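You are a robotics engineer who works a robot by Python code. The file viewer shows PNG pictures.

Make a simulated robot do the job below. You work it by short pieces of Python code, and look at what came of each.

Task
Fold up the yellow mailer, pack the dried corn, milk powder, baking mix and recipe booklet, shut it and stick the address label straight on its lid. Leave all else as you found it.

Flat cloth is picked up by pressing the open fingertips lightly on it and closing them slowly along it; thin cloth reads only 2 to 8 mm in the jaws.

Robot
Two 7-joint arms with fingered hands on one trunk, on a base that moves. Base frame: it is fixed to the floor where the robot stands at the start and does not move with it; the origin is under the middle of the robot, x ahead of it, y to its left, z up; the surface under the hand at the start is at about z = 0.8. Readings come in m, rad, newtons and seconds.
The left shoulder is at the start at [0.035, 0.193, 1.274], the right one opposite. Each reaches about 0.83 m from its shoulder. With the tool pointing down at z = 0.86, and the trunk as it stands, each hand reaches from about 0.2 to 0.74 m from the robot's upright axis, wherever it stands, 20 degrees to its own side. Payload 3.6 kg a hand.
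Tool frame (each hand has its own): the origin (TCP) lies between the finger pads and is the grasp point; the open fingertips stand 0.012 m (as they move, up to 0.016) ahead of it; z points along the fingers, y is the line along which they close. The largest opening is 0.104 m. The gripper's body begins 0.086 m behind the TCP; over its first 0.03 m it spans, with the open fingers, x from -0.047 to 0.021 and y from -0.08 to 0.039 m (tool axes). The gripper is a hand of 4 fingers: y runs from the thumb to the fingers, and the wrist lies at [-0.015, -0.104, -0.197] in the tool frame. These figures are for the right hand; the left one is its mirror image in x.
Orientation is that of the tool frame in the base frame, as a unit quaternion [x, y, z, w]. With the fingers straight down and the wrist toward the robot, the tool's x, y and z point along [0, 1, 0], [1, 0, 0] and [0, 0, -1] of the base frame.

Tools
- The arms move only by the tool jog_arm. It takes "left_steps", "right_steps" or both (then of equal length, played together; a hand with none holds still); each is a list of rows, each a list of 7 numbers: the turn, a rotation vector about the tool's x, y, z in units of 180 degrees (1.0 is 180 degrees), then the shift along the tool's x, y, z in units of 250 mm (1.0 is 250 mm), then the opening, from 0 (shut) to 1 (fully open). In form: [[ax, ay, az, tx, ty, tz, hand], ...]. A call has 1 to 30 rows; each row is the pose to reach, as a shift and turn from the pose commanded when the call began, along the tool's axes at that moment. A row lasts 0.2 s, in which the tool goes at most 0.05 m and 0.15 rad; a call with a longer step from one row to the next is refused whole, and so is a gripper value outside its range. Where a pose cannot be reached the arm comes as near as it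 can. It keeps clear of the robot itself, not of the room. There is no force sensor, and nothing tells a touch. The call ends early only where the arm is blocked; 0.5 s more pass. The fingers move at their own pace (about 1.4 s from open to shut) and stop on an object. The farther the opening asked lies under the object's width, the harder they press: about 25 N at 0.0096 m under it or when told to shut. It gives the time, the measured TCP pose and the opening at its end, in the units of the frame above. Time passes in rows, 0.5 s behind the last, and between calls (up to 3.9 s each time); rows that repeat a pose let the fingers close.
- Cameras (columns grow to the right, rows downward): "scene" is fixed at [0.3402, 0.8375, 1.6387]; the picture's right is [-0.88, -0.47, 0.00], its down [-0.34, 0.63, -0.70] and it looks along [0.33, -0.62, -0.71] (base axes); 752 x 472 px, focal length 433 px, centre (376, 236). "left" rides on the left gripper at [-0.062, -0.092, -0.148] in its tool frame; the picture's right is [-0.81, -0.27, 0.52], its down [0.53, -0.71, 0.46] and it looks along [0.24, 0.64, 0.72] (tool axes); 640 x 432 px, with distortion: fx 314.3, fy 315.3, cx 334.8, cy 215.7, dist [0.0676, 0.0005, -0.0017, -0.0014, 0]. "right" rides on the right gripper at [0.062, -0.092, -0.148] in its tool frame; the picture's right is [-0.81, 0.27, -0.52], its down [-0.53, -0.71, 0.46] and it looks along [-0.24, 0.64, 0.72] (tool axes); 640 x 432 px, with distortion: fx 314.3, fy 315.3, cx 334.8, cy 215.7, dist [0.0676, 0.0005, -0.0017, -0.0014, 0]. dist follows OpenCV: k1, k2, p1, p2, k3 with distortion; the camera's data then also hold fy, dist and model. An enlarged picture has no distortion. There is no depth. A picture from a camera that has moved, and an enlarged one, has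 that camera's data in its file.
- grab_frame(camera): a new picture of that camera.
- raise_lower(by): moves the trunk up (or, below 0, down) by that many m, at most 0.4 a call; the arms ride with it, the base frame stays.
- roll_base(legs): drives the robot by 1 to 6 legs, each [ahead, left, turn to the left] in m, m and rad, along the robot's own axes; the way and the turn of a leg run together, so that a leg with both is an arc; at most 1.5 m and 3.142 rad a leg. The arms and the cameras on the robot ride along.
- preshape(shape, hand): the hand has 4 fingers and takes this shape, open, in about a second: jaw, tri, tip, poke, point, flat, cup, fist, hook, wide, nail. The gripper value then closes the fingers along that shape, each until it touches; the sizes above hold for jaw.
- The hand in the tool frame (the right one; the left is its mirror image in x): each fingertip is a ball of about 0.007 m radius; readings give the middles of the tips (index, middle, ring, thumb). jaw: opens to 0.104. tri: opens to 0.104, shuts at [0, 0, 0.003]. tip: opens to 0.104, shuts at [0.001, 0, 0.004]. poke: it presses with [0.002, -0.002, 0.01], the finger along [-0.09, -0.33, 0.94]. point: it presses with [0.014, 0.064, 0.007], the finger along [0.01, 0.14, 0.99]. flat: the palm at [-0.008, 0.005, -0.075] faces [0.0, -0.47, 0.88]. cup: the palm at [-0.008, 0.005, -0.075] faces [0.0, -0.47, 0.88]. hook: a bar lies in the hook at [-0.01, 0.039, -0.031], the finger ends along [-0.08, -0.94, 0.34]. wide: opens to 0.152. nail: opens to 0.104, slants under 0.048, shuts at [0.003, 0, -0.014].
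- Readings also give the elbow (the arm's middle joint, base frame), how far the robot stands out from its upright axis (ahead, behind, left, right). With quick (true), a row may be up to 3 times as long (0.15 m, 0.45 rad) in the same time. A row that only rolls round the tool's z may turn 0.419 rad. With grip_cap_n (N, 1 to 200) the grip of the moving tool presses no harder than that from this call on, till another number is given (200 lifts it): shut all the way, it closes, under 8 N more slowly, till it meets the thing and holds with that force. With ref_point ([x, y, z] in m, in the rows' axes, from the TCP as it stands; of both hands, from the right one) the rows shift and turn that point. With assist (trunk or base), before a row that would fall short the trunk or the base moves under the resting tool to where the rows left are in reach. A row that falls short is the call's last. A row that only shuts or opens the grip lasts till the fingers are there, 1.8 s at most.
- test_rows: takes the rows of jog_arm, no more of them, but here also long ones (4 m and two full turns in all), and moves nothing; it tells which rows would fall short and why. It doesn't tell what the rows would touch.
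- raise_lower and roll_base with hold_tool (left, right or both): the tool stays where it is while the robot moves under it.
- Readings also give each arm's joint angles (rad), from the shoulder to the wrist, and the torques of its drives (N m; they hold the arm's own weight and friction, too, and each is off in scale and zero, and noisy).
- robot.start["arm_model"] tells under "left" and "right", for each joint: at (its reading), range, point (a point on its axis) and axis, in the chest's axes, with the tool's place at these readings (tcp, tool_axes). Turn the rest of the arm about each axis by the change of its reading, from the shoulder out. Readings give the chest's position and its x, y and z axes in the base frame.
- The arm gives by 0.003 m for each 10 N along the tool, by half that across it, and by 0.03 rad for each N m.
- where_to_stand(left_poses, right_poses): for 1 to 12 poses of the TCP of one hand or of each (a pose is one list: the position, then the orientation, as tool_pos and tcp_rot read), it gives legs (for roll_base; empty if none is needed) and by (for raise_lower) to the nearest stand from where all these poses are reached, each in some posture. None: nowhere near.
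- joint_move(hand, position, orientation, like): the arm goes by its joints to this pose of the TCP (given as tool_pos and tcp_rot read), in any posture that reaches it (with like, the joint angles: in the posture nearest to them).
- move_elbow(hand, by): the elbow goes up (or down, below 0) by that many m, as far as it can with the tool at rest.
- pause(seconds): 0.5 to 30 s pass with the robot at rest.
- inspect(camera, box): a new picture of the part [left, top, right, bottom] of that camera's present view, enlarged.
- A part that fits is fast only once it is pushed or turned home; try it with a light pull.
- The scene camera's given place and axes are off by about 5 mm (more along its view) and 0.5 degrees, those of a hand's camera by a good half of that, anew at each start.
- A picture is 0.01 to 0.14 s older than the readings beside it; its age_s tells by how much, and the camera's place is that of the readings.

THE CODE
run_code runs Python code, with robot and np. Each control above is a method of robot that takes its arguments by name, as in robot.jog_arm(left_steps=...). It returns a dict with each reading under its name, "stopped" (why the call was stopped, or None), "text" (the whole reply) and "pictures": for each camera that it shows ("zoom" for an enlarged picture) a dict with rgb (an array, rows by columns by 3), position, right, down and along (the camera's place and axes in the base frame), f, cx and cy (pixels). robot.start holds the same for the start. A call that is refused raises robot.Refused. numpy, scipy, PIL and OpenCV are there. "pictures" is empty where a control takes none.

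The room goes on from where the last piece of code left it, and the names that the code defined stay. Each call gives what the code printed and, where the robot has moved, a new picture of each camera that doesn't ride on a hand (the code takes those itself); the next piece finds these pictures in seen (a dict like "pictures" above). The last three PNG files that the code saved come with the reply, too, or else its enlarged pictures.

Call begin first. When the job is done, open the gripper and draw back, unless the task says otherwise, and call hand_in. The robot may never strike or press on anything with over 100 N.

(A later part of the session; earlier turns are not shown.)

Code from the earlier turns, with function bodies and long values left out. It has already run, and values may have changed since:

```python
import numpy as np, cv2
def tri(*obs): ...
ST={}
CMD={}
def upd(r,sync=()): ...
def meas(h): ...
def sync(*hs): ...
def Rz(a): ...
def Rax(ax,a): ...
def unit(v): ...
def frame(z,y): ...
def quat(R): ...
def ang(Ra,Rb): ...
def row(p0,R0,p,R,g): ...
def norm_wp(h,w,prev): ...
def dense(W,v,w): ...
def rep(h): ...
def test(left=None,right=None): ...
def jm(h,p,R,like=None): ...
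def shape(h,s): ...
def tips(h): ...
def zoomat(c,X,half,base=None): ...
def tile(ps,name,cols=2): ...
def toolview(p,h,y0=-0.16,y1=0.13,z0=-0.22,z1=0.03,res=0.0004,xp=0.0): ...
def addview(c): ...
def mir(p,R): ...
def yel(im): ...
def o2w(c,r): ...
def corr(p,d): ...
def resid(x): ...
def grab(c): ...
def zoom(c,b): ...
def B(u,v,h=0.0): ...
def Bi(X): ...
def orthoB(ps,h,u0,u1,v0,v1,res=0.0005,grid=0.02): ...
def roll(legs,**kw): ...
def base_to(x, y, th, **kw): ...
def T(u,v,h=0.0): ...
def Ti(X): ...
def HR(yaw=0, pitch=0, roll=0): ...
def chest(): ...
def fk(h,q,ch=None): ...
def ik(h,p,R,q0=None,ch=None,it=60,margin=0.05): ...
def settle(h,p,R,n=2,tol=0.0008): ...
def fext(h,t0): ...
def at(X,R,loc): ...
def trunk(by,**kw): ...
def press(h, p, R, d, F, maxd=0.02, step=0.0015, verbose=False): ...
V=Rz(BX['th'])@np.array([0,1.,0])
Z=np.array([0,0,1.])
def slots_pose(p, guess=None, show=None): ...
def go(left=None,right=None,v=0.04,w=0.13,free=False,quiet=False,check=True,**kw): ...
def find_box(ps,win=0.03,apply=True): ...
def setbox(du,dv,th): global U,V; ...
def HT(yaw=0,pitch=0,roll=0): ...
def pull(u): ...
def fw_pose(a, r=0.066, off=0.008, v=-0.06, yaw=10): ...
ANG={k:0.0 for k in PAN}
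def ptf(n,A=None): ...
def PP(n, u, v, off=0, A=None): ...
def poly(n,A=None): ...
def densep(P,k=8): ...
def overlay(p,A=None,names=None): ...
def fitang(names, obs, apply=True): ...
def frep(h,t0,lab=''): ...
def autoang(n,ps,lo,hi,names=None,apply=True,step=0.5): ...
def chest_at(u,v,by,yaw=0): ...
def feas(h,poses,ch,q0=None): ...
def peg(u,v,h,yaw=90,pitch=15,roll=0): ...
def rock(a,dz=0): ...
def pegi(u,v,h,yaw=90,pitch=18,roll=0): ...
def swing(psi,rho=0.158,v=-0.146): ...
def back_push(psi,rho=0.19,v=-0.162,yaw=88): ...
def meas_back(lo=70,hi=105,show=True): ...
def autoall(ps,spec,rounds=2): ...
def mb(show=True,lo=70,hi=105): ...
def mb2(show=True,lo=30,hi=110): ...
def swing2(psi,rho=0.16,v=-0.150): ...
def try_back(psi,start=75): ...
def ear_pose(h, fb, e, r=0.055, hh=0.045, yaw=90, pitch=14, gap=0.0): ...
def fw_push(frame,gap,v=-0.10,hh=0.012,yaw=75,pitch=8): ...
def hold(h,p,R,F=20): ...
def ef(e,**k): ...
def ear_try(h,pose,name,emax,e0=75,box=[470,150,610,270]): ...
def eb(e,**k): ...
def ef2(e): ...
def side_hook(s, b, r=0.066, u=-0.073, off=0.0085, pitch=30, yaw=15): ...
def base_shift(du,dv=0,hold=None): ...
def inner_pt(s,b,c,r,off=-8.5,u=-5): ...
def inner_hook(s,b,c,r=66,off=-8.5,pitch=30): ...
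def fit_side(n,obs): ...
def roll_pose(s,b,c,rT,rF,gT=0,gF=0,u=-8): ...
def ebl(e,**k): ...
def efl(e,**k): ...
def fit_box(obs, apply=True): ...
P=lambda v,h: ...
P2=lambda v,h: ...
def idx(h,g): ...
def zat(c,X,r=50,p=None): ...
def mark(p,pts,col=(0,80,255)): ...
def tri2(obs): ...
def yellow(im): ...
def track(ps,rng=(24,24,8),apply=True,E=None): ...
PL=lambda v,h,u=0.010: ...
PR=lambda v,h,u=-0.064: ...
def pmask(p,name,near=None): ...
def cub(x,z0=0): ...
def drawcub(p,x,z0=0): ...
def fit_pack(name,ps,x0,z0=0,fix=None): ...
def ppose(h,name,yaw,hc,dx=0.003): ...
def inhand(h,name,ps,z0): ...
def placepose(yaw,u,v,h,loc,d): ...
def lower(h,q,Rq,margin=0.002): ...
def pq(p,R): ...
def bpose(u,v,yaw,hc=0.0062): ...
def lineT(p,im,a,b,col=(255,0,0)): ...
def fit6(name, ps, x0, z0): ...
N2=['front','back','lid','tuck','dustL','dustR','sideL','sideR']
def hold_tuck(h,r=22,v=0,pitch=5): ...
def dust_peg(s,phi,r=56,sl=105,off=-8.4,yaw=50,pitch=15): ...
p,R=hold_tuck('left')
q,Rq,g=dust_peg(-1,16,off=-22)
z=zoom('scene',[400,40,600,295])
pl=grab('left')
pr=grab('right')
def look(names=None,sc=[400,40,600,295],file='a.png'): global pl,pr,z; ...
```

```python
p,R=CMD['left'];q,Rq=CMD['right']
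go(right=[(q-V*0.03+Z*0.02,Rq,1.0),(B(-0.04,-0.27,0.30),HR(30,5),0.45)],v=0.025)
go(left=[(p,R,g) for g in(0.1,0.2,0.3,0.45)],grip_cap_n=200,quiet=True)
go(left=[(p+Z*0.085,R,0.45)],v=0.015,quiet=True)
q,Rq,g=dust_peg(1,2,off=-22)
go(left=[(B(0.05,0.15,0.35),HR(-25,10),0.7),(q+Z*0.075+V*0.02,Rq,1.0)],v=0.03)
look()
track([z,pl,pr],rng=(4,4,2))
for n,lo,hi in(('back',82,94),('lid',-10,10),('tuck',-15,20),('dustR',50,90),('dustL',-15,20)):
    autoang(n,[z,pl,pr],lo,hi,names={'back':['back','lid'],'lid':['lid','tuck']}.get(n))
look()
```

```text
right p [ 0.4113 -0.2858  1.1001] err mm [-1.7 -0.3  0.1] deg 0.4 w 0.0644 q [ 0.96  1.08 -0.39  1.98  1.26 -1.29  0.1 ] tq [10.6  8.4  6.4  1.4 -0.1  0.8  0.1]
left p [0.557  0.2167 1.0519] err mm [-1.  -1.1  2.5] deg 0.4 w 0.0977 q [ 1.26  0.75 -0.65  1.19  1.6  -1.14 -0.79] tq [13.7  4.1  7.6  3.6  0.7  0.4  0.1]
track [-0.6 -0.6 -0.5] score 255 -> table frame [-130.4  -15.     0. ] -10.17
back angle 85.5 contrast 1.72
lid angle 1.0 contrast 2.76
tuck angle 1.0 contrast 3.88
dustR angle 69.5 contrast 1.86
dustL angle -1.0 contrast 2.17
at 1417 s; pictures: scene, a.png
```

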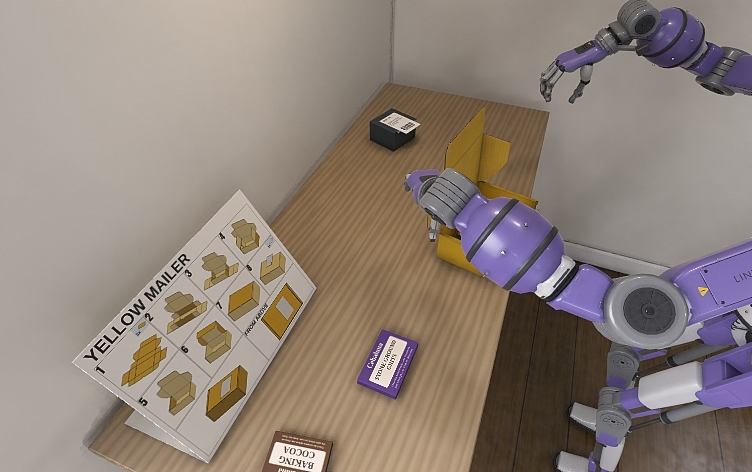

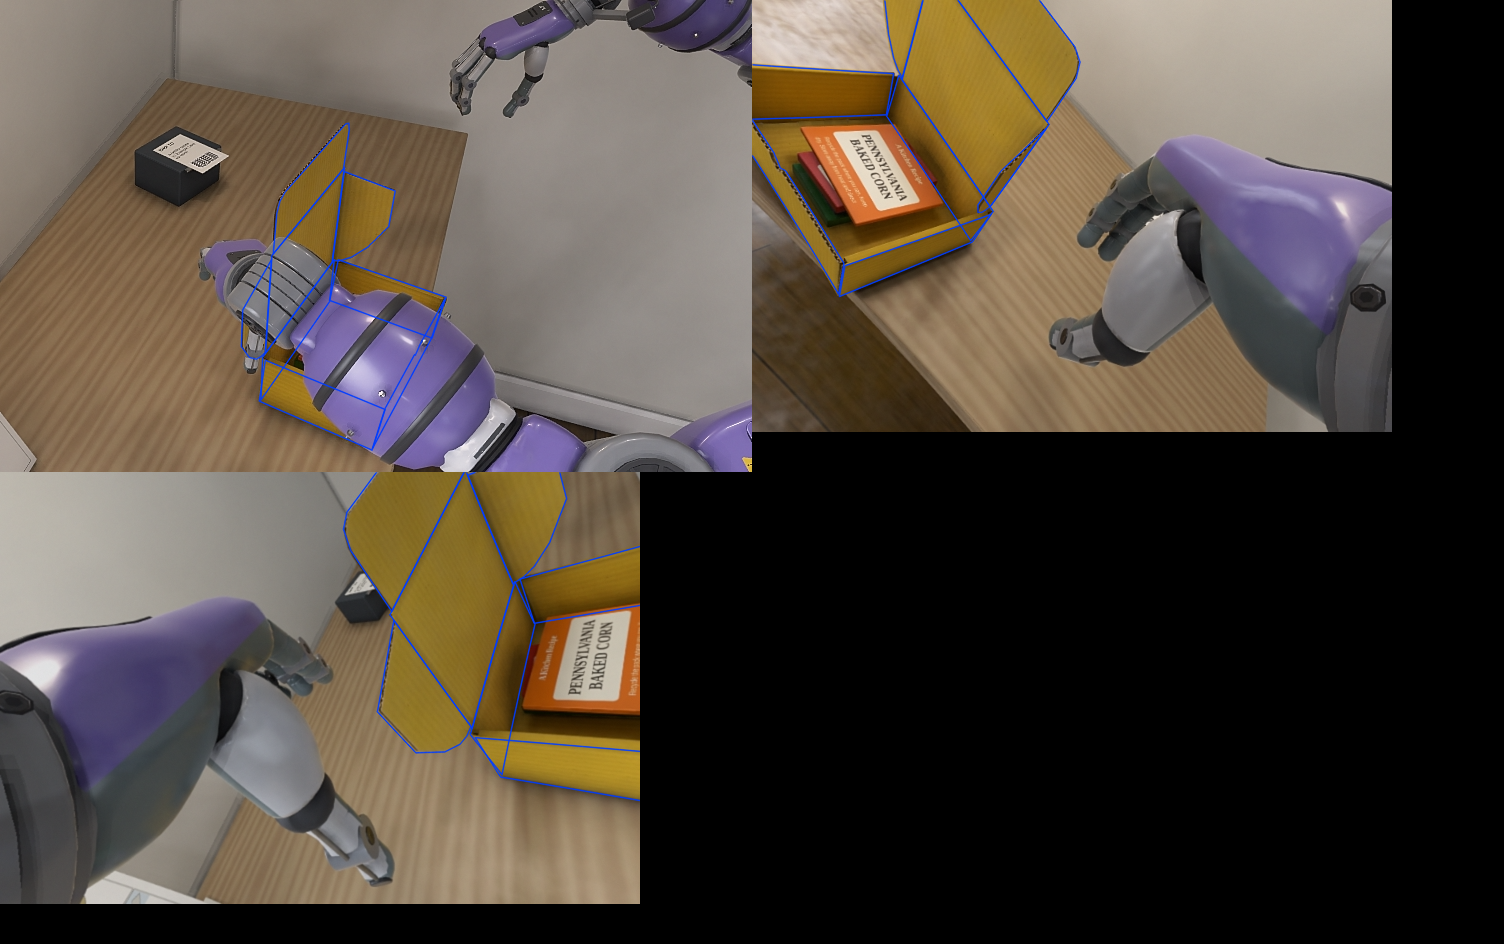

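```python
p,R=hold_tuck('right');q,Rq,g=dust_peg(1,-1,off=-22)
go(right=[(B(0.03,-0.15,0.355),HR(15,5),0.45),(p+Z*0.085,R,0.45)],v=0.03,quiet=True)
go(right=[(p,R,0.45)],left=[(q,Rq,1.0)],v=0.012)
settle('right',p,R)
go(right=[(p,R,g) for g in(0.3,0.2,0.12,0.06,0,0,0)],grip_cap_n=25)
go(right=[(p-Z*0.002,R,0)],quiet=True)
go(left=[dust_peg(1,ph) for ph in np.arange(0,66,8)],v=0.007)
ANG['dustL']=62
look();track([z,pl],rng=(4,4,2));autoang('dustL',[z,pl,pr],40,80)
```

```text
left p [0.5641 0.1963 0.974 ] err mm [0.9 1.3 0.1] deg 0.3 w 0.0977 q [ 1.18  0.66 -0.68  1.09  1.6  -1.02 -0.92] tq [13.7  4.9  7.1  3.8  0.6  0.4  0.1]
right p [ 0.5627 -0.0243  1.0669] err mm [-1.4 -0.1 -0.1] deg 0.2 w 0.0471 q [ 1.43  0.16 -0.95  1.35  0.41 -1.5   0.87] tq [16.4 -0.   5.2  3.6 -0.5  0.6  0.1]
right p [ 0.5632 -0.0231  1.0675] err mm [-0.9  1.1  0.5] deg 0.5 w 0.0068 q [ 1.43  0.15 -0.95  1.35  0.42 -1.5   0.87] tq [16.6  1.   5.5  3.1 -0.7  0.3  0. ]
left p [0.4929 0.1759 0.9785] err mm [0.5 0.3 0.4] deg 0.3 w 0.0987 q [ 0.97  0.85 -0.66  1.54  1.52 -0.92 -0.64] tq [10.6  5.2  7.7  3.8  0.9  0.3 -0. ]
track [-0.4 -4.   1.8] score 259 -> table frame [-131.4  -18.8    0. ] -8.32
dustL angle 57.5 contrast 2.06
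at 1434 s; pictures: scene, a.png
```

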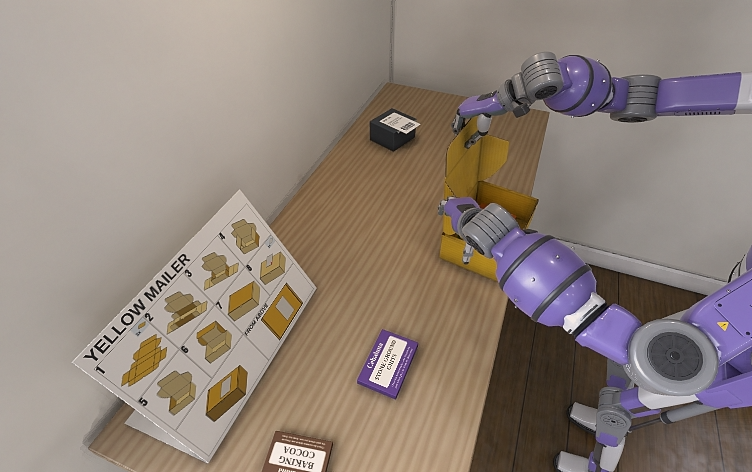

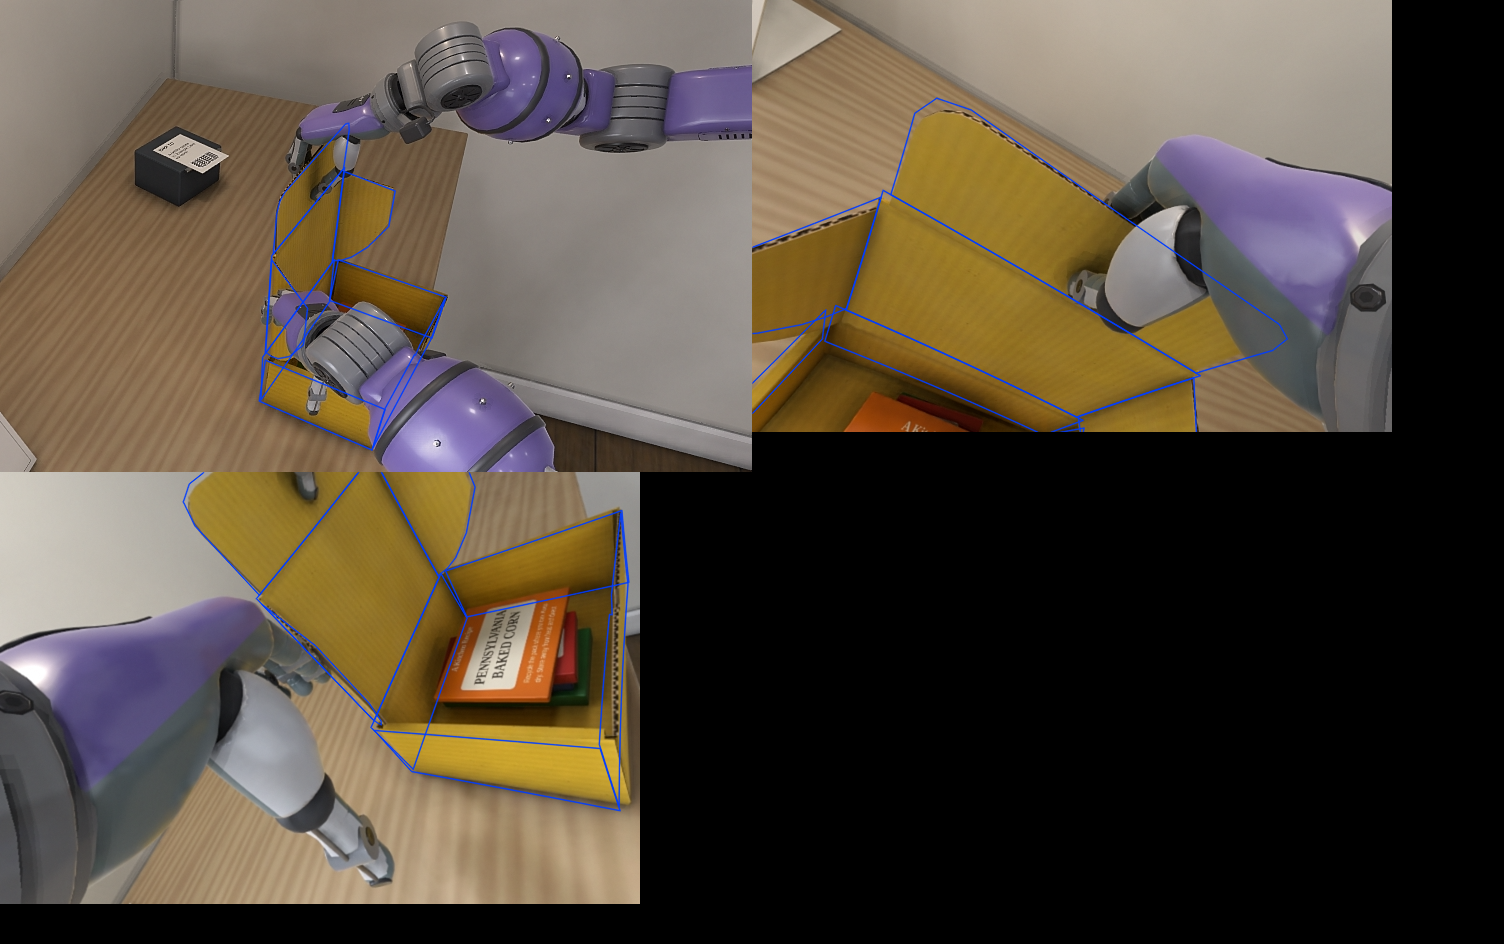

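```python
go(left=[dust_peg(1,ph) for ph in (72,80,88,96,104,112,120,126)],v=0.007)
ANG['dustL']=118
look(file='b.png');autoang('dustL',[z,pl,pr],95,140)
go(left=[dust_peg(1,ph) for ph in (118,110,102,94,86,78,70)],v=0.01)
z=zoom('scene',[400,40,600,295]);pl=grab('left');pr=grab('right');autoang('dustL',[z,pl,pr],65,110);look()
```

```text
left p [0.4806 0.116  0.9783] err mm [ 0.1  1.6 -0. ] deg 0.2 w 0.0987 q [ 0.99  0.8  -0.75  1.68  1.31 -0.86 -0.37] tq [11.2  3.7  8.3  4.3  0.6  0.8  0. ]
dustL angle 125.0 contrast 1.42
left p [0.4825 0.1684 0.9784] err mm [0.2 0.9 0.1] deg 0.3 w 0.0955 q [ 0.95  0.88 -0.68  1.62  1.48 -0.87 -0.55] tq [11.5  5.9  8.9  3.3  0.5  0.5  0.1]
dustL angle 85.5 contrast 1.77
at 1444 s; pictures: scene, b.png, a.png
```

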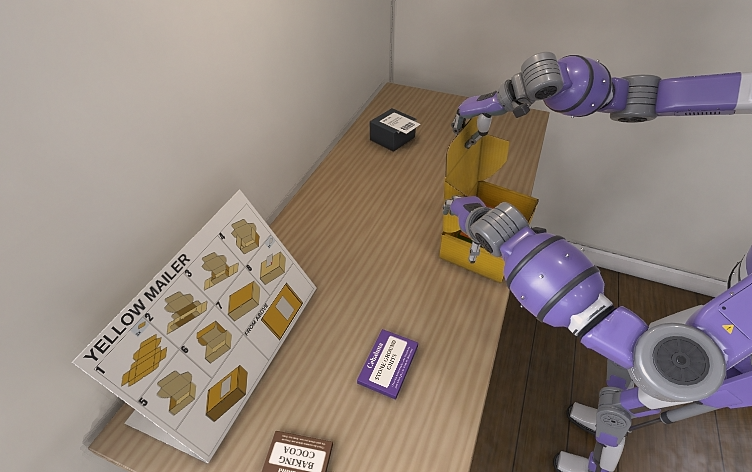

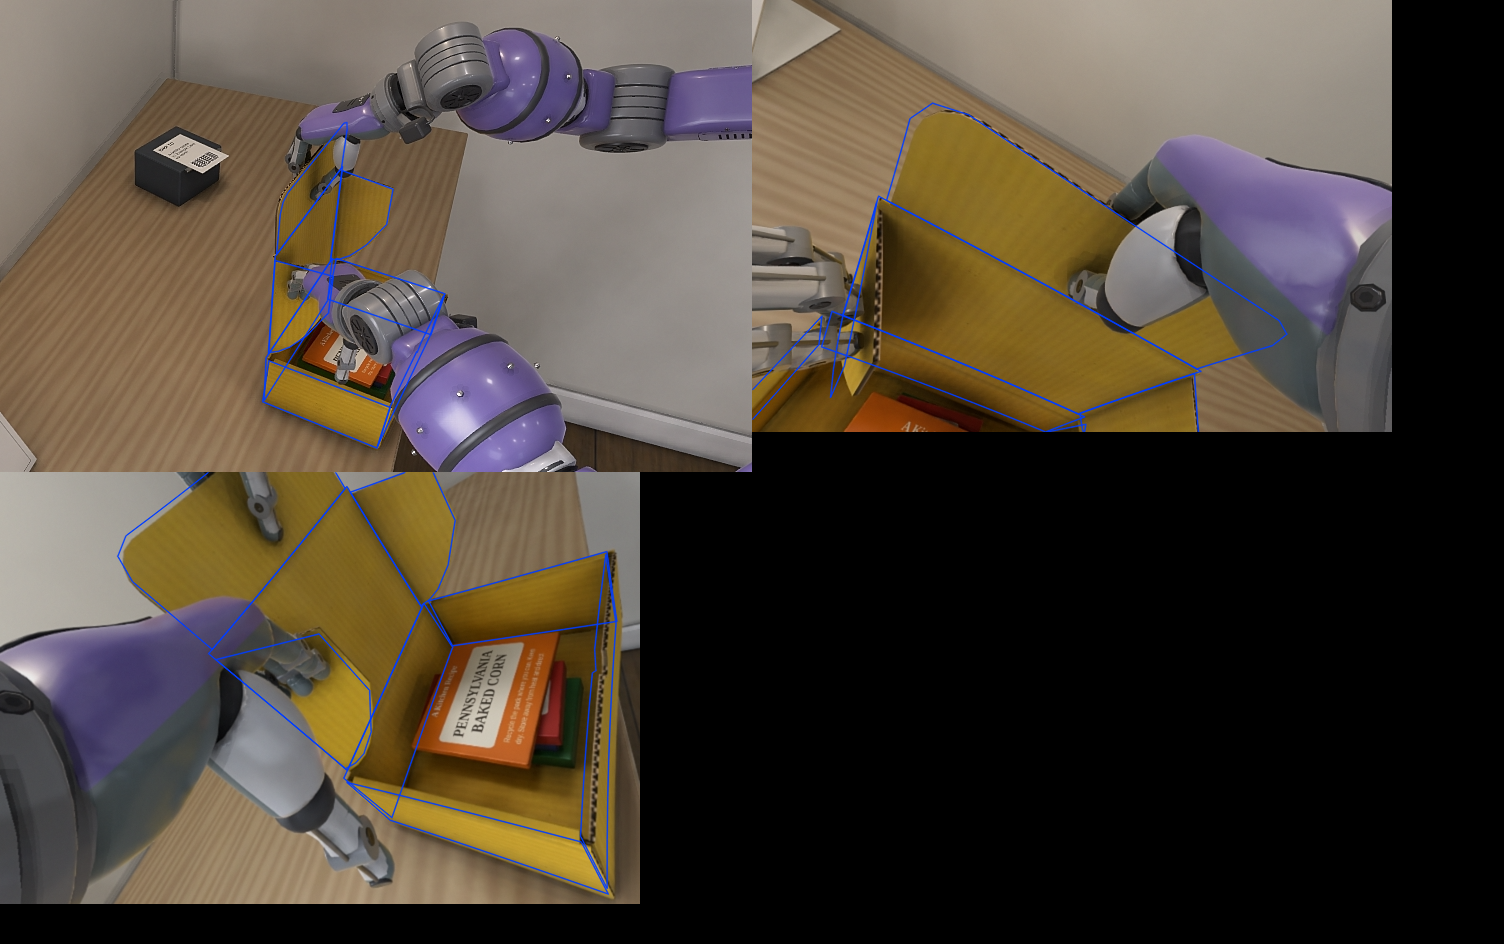

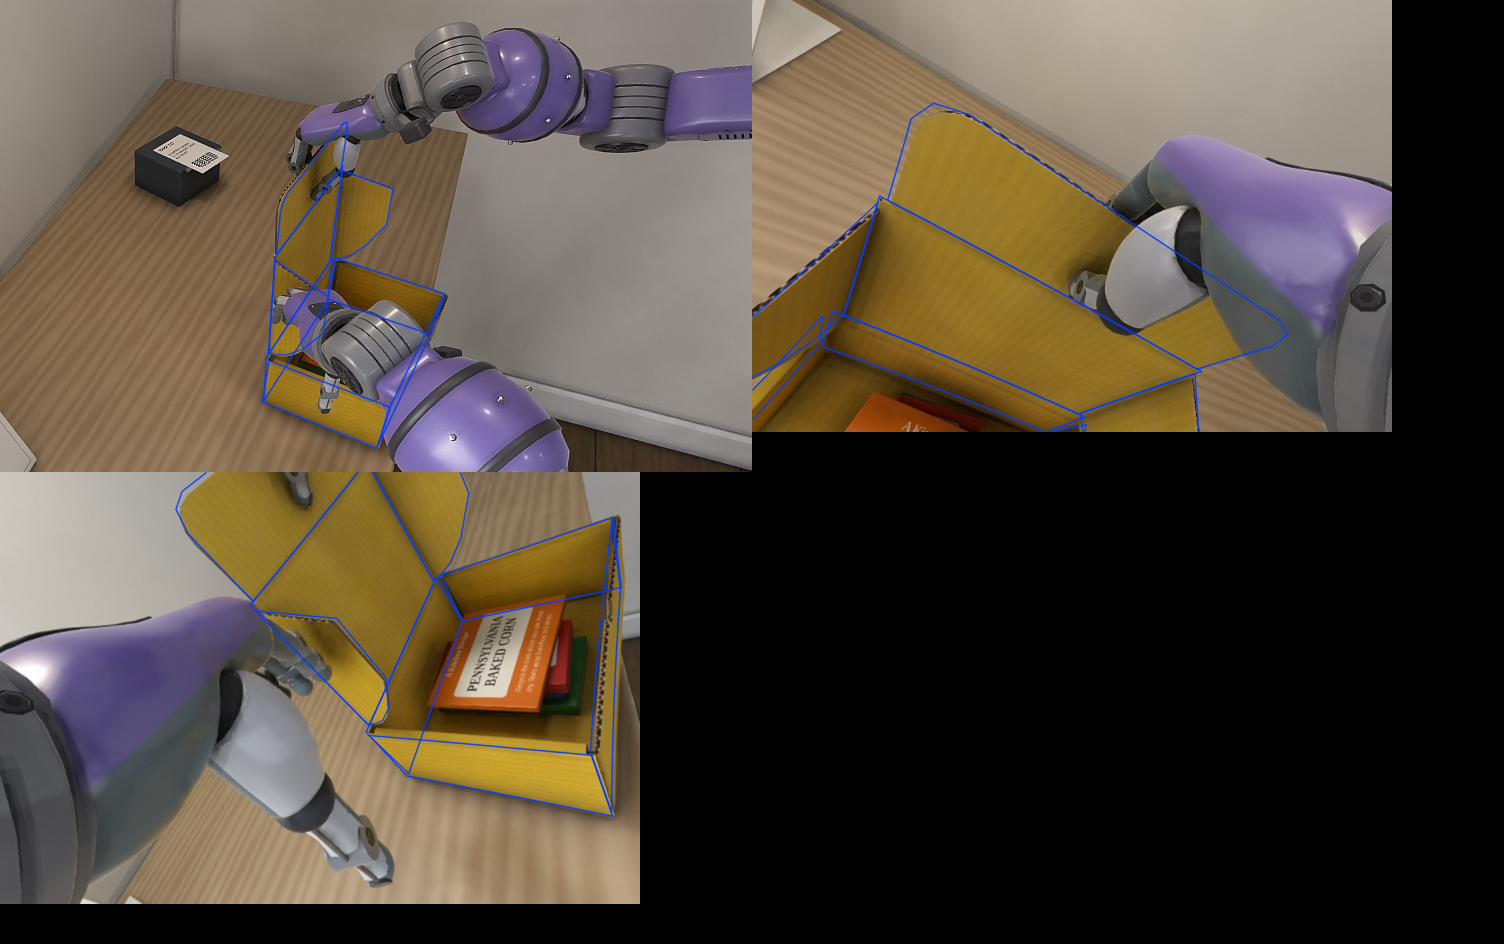

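```python
q,Rq=CMD['left']
go(left=[(q+V*0.04,Rq,1.0),(B(-0.03,0.30,0.20),HR(-55,15),0.5)],v=0.025)
p,R=CMD['right']
go(right=[(p+Z*0.002,R,g) for g in(0.0,0.1,0.2,0.25)],quiet=True)
look()
track([z,pl],rng=(4,4,2))
for n,lo,hi in(('back',82,94),('lid',-10,10),('tuck',-15,20),('front',82,96),('dustL',70,100)):
    autoang(n,[z,pl],lo,hi,names={'back':['back','lid'],'lid':['lid','tuck']}.get(n))
def tuck_pinch(f,dl=0,r=58):
    R=HR(0,5+0.75*f);return at(PP('tuck',323+r,0,0,{'tuck':f,'lid':ANG['lid']+dl}),R,[0,0,0.003]),R
test(right=[tuck_pinch(f) for f in(0,20,40,60,80,100)])
print([(Bi(tuck_pinch(f)[0])*1000).round().tolist() for f in(0,20,40,60,80,100)])
look()
```

```text
left p [0.4425 0.2796 0.9998] err mm [-0.7  1.3 -0.2] deg 0.6 w 0.0625 q [ 0.8   1.1  -0.48  1.56  1.85 -1.01 -0.94] tq [8.9 9.8 9.5 2.6 0.7 0.3 0.1]
track [-1.4  0.6 -0.2] score 237 -> table frame [-132.7  -18.     0. ] -8.57
back angle 85.5 contrast 1.56
lid angle 0.0 contrast 1.93
tuck angle 1.5 contrast 1.52
front angle 87.0 contrast 1.44
dustL angle 81.5 contrast 1.59
every row is in reach
right fingertips at the last pose, as now bent (base frame): [[0.511, -0.017, 1.056], [0.51, -0.034, 1.056], [0.506, -0.05, 1.057], [0.503, -0.023, 1.017]]
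[[105.0, 0.0, 303.0], [84.0, -0.0, 301.0], [65.0, -0.0, 292.0], [50.0, -0.0, 277.0], [42.0, 0.0, 258.0], [40.0, 0.0, 237.0]]
at 1450 s; pictures: scene, a.png
```

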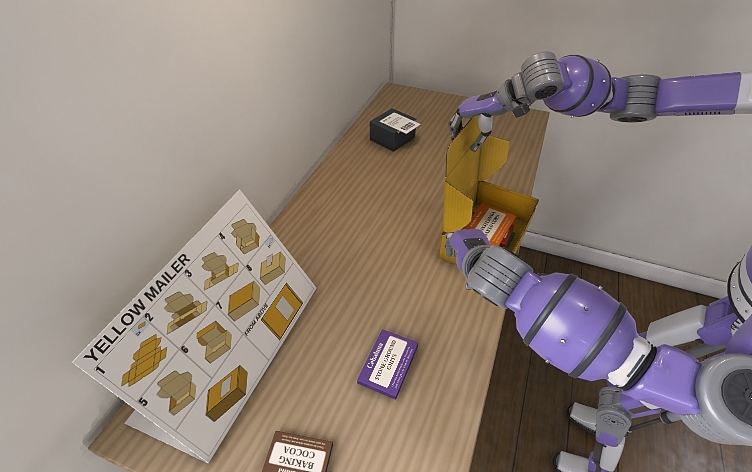

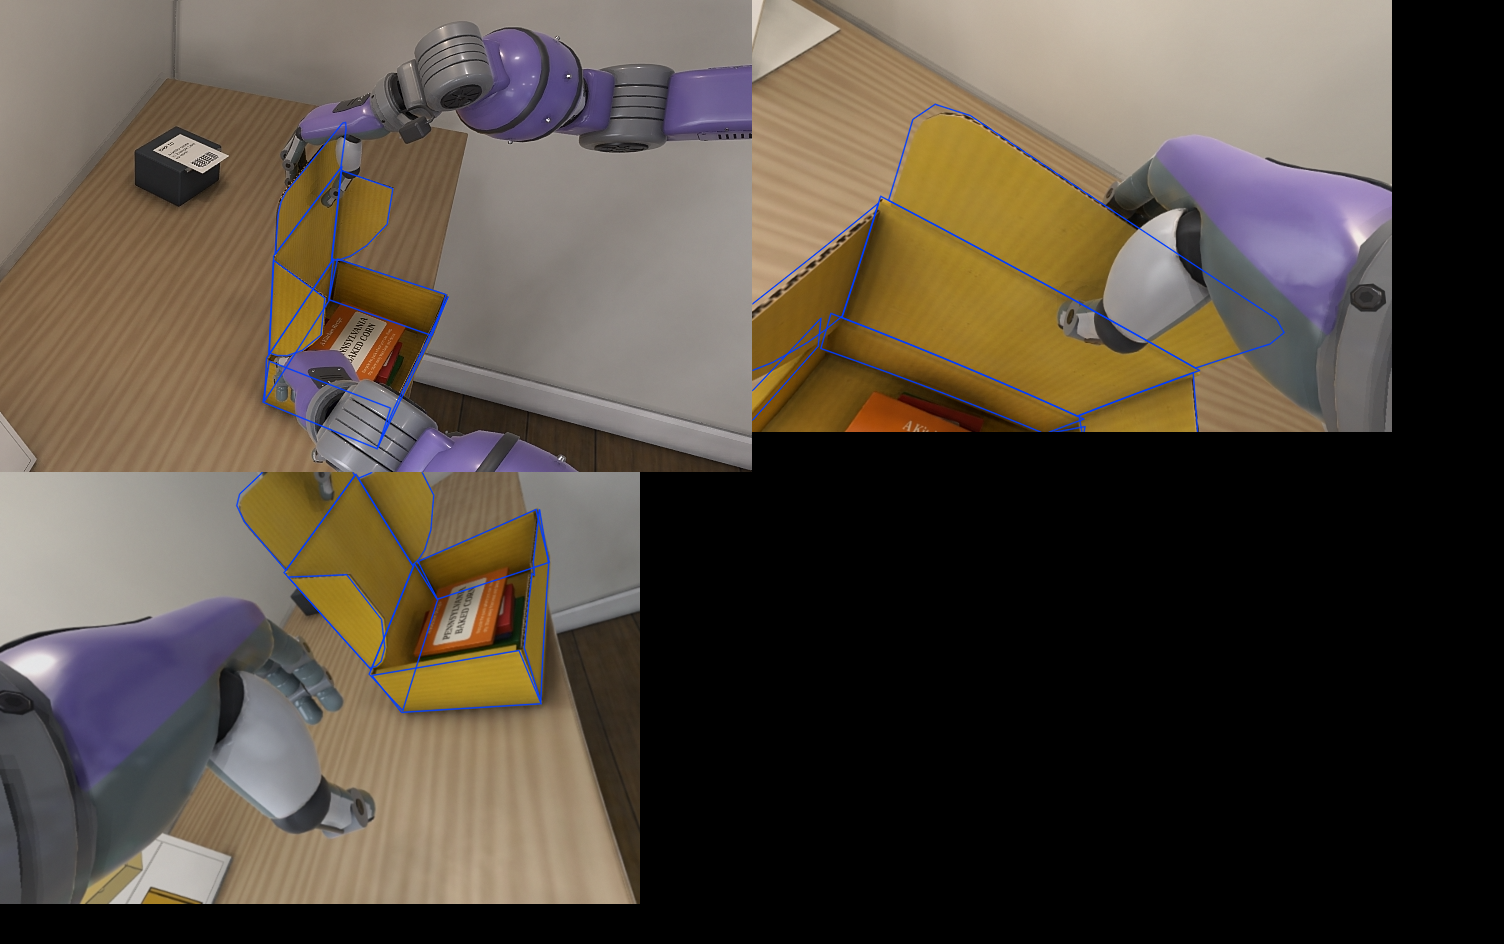

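```python
ANG['dustL']=83
p,R=tuck_pinch(1)
go(right=[(p,R,0.25)],v=0.01,quiet=True);settle('right',p,R)
go(right=[(p,R,g) for g in(0.16,0.08,0,0,0)],grip_cap_n=25,quiet=True);t0=np.array(ST['right_joint torques'])
go(right=[tuck_pinch(6,3),tuck_pinch(12,4),tuck_pinch(20,4),tuck_pinch(30,3)],v=0.005,w=0.04);print(fext('right',t0).round(1))
go(right=[tuck_pinch(40,2),tuck_pinch(50,1)],v=0.005,w=0.04);print(fext('right',t0).round(1))
ANG['tuck']=50;look()
```

```text
right p [ 0.5244 -0.0237  1.1006] err mm [-2.5 -0.1  4.7] deg 0.2 w 0.0001 q [ 1.31  0.32 -1.07  1.82  0.07 -1.49  1.09] tq [10.5  0.6  3.6  1.7  0.2  0.2  0.1]
[-3.1  0.2  8.2]
right p [ 0.5147 -0.0231  1.0945] err mm [-2.8  0.2 10.3] deg 0.8 w 0.0008 q [ 1.2   0.38 -1.18  1.91 -0.31 -1.39  1.24] tq [ 5.6  2.7  1.2 -0.5  1.6 -0.7  0. ]
[-1.8  2.6 14.5]
at 1460 s; pictures: scene, a.png
```

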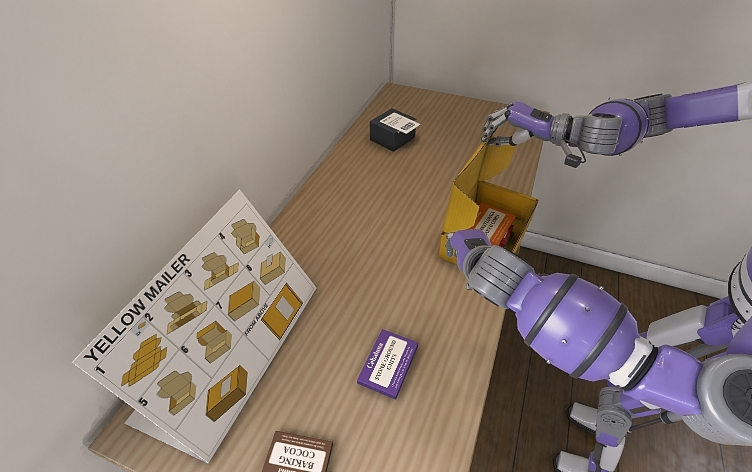

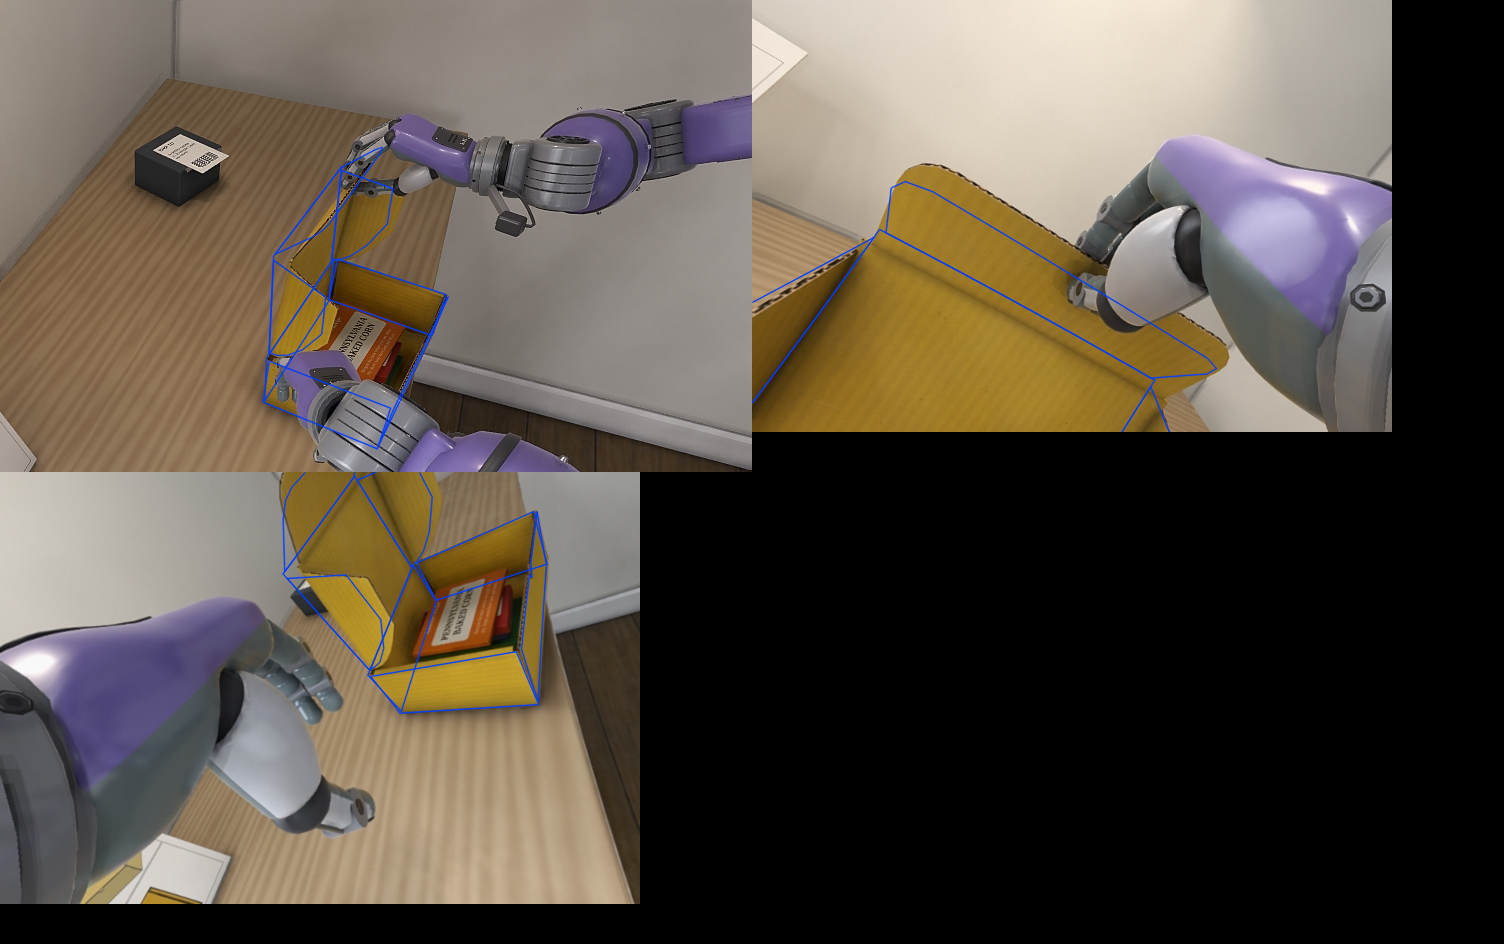

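```python
def lidfit(ps,l0,l1,t0_,t1):
    autoang('lid',ps,l0,l1,names=['lid']);autoang('tuck',ps,t0_,t1)
lidfit([z,pl,pr],0,25,0,45)
def pinch_r(h):
    X=tips(h)[[0,1,3]].T@np.array([.25,.25,.5]);a=PP('tuck',323,0,0);b=PP('tuck',423,0,0);return (X-a)@unit(b-a)*1000
print(pinch_r('right'))
for f in(56,62):
    go(right=[tuck_pinch(f,1)],v=0.003,w=0.04,quiet=True);print(f,fext('right',t0).round(1),((meas('right')[0]-CMD['right'][0])*1000).round(1))
    z=zoom('scene',[400,40,600,295]);pl=grab('left');pr=grab('right');lidfit([z,pl,pr],0,30,0,70);print(pinch_r('right'))
look()
```

```text
lid angle 7.5 contrast 2.71
tuck angle 23.5 contrast 2.28
57.10587670087496
56 [1.6 2.7 8.1] [-1.3  1.   7.5]
lid angle 11.5 contrast 2.73
tuck angle 43.5 contrast 2.39
57.83184239122391
62 [2.6 3.9 7.3] [-2.7  2.8  6.2]
lid angle 14.5 contrast 2.23
tuck angle 54.5 contrast 3.50
59.03940505735872
at 1464 s; pictures: scene, a.png
```

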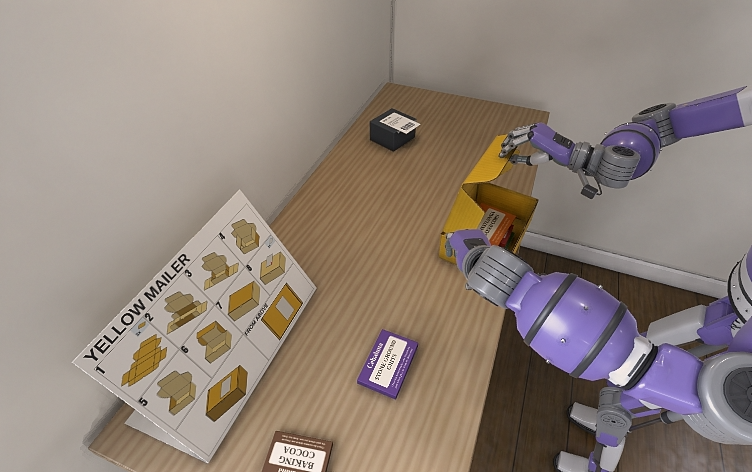

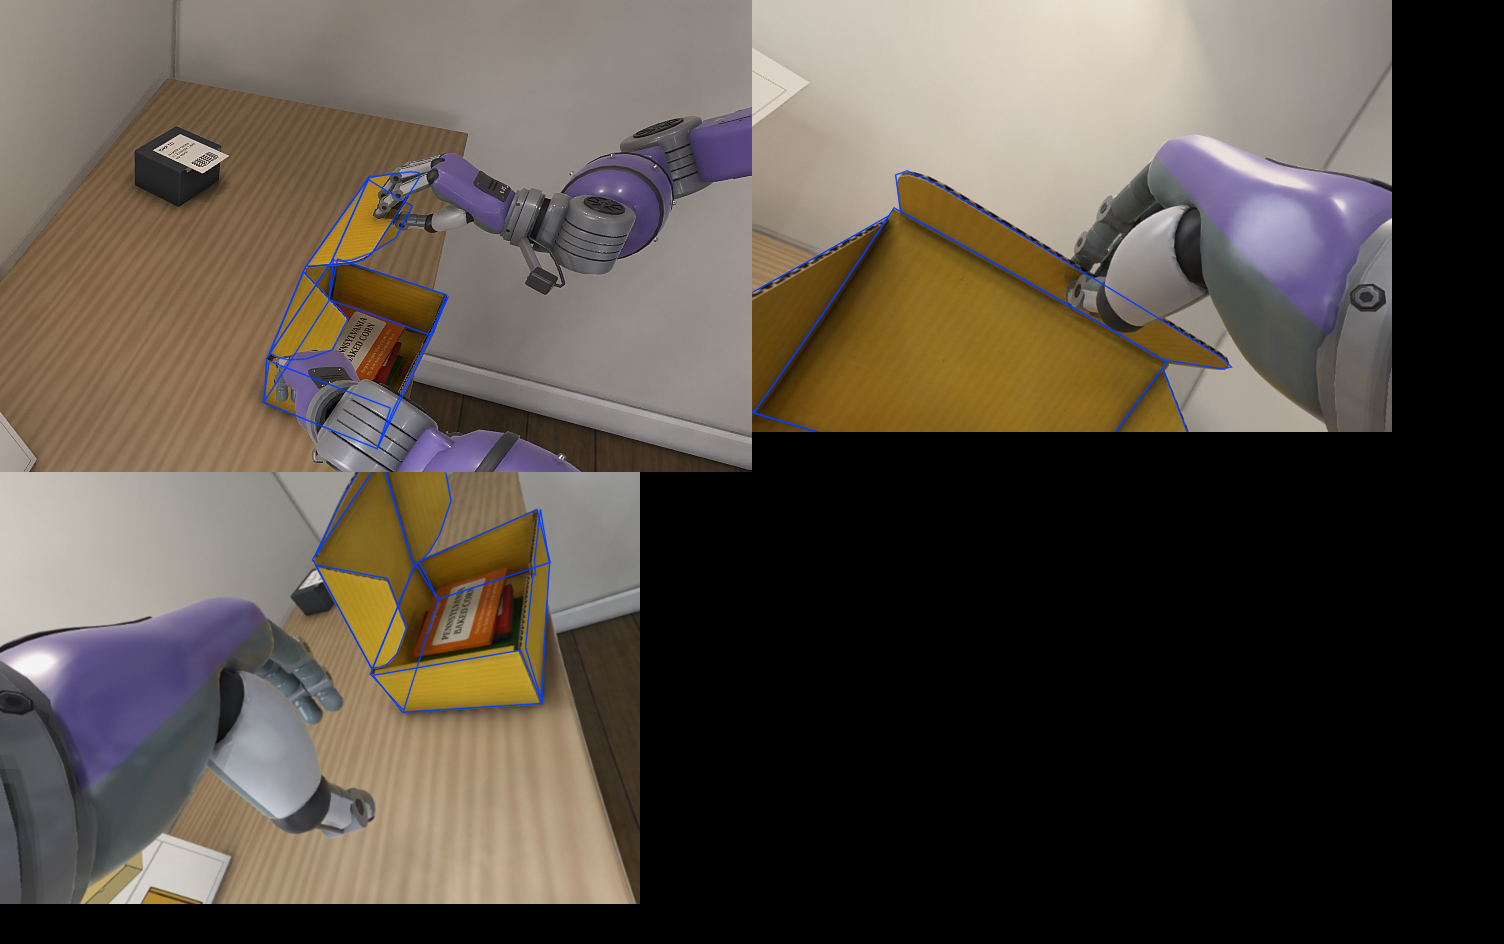

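```python
def tuck_pinch(f,l,r=58.5):
    R=HR(0,5+0.75*f+0.5*l);return at(PP('tuck',323+r,0,0,{'tuck':f,'lid':l}),R,[0,0,0.003]),R
go(right=[tuck_pinch(68,9),tuck_pinch(76,6),tuck_pinch(85,4),tuck_pinch(94,3)],v=0.005,w=0.04);print(fext('right',t0).round(1))
z=zoom('scene',[400,40,600,295]);pl=grab('left');pr=grab('right');lidfit([z,pl,pr],-5,20,70,110);print(pinch_r('right'))
look()
```

```text
right p [ 0.4923 -0.0221  1.0452] err mm [-2.4  0.5  4.8] deg 0.5 w 0.0008 q [ 1.    0.36 -1.44  1.61 -1.28 -1.35  1.85] tq [9.2 1.1 3.5 2.7 0.2 0.1 0.1]
[10.4  5.   6.6]
lid angle 4.0 contrast 2.07
tuck angle 89.5 contrast 2.57
58.69071942227813
at 1467 s; pictures: scene, a.png
```

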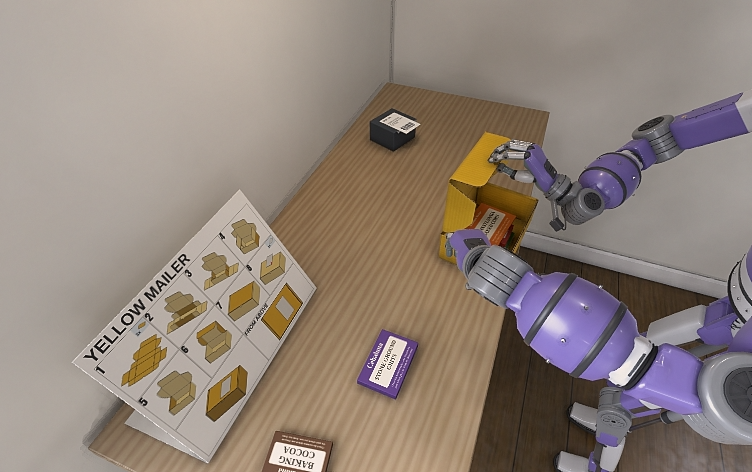

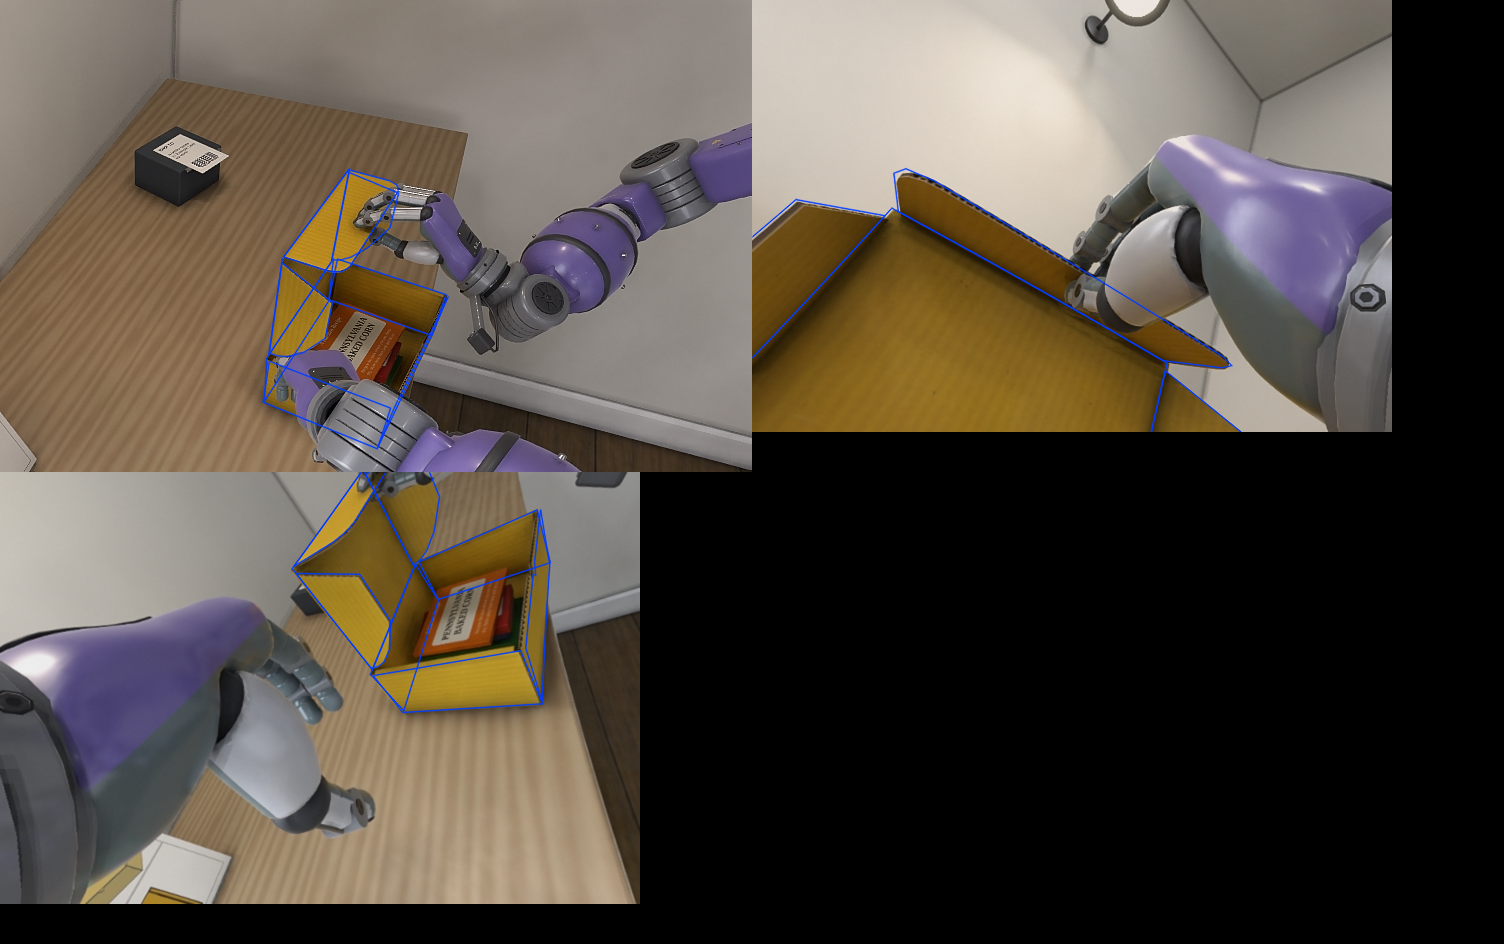

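```python
go(right=[tuck_pinch(102,3)],v=0.005,w=0.04,quiet=True)
z=zoom('scene',[400,40,600,295]);pl=grab('left');pr=grab('right');lidfit([z,pl,pr],-5,20,80,115)
go(right=[tuck_pinch(f,3) for f in(94,85,76,68)],v=0.008,w=0.05,quiet=True)
p,R=CMD['right']
go(right=[(p,R,g) for g in(0.05,0.12,0.2,0.3,0.4)],grip_cap_n=200,quiet=True)
go(right=[(p-R[:,2]*0.05,R,0.4),(B(-0.08,-0.16,0.30),HR(25,15),0.8),(B(-0.04,-0.27,0.22),HR(50,15),1.0)],v=0.025)
z=zoom('scene',[400,40,600,295]);pl=grab('left');pr=grab('right');track([z,pl,pr],rng=(4,4,2));autoang('back',[z,pl,pr],82,94);lidfit([z,pl,pr],-5,20,45,95)
autoang('dustL',[z,pl,pr],70,100);autoang('dustR',[z,pl,pr],55,90)
look([*N2,'inR','inL'])
```

```text
lid angle 3.5 contrast 2.59
tuck angle 99.0 contrast 2.30
right p [ 0.4143 -0.29    1.0231] err mm [-1.4  0.4  3.1] deg 0.3 w 0.1027 q [ 1.24  1.3  -1.12  1.75  1.96 -0.7  -0.74] tq [8.8 7.7 7.9 1.2 0.4 0.6 0.1]
track [ 3.3 -0.9 -0.7] score 383 -> table frame [-129.6  -19.4    0. ] -9.30
back angle 85.0 contrast 1.25
lid angle 4.0 contrast 2.08
tuck angle 63.0 contrast 4.10
dustL angle 81.5 contrast 1.44
dustR angle 69.5 contrast 1.47
at 1477 s; pictures: scene, a.png
```

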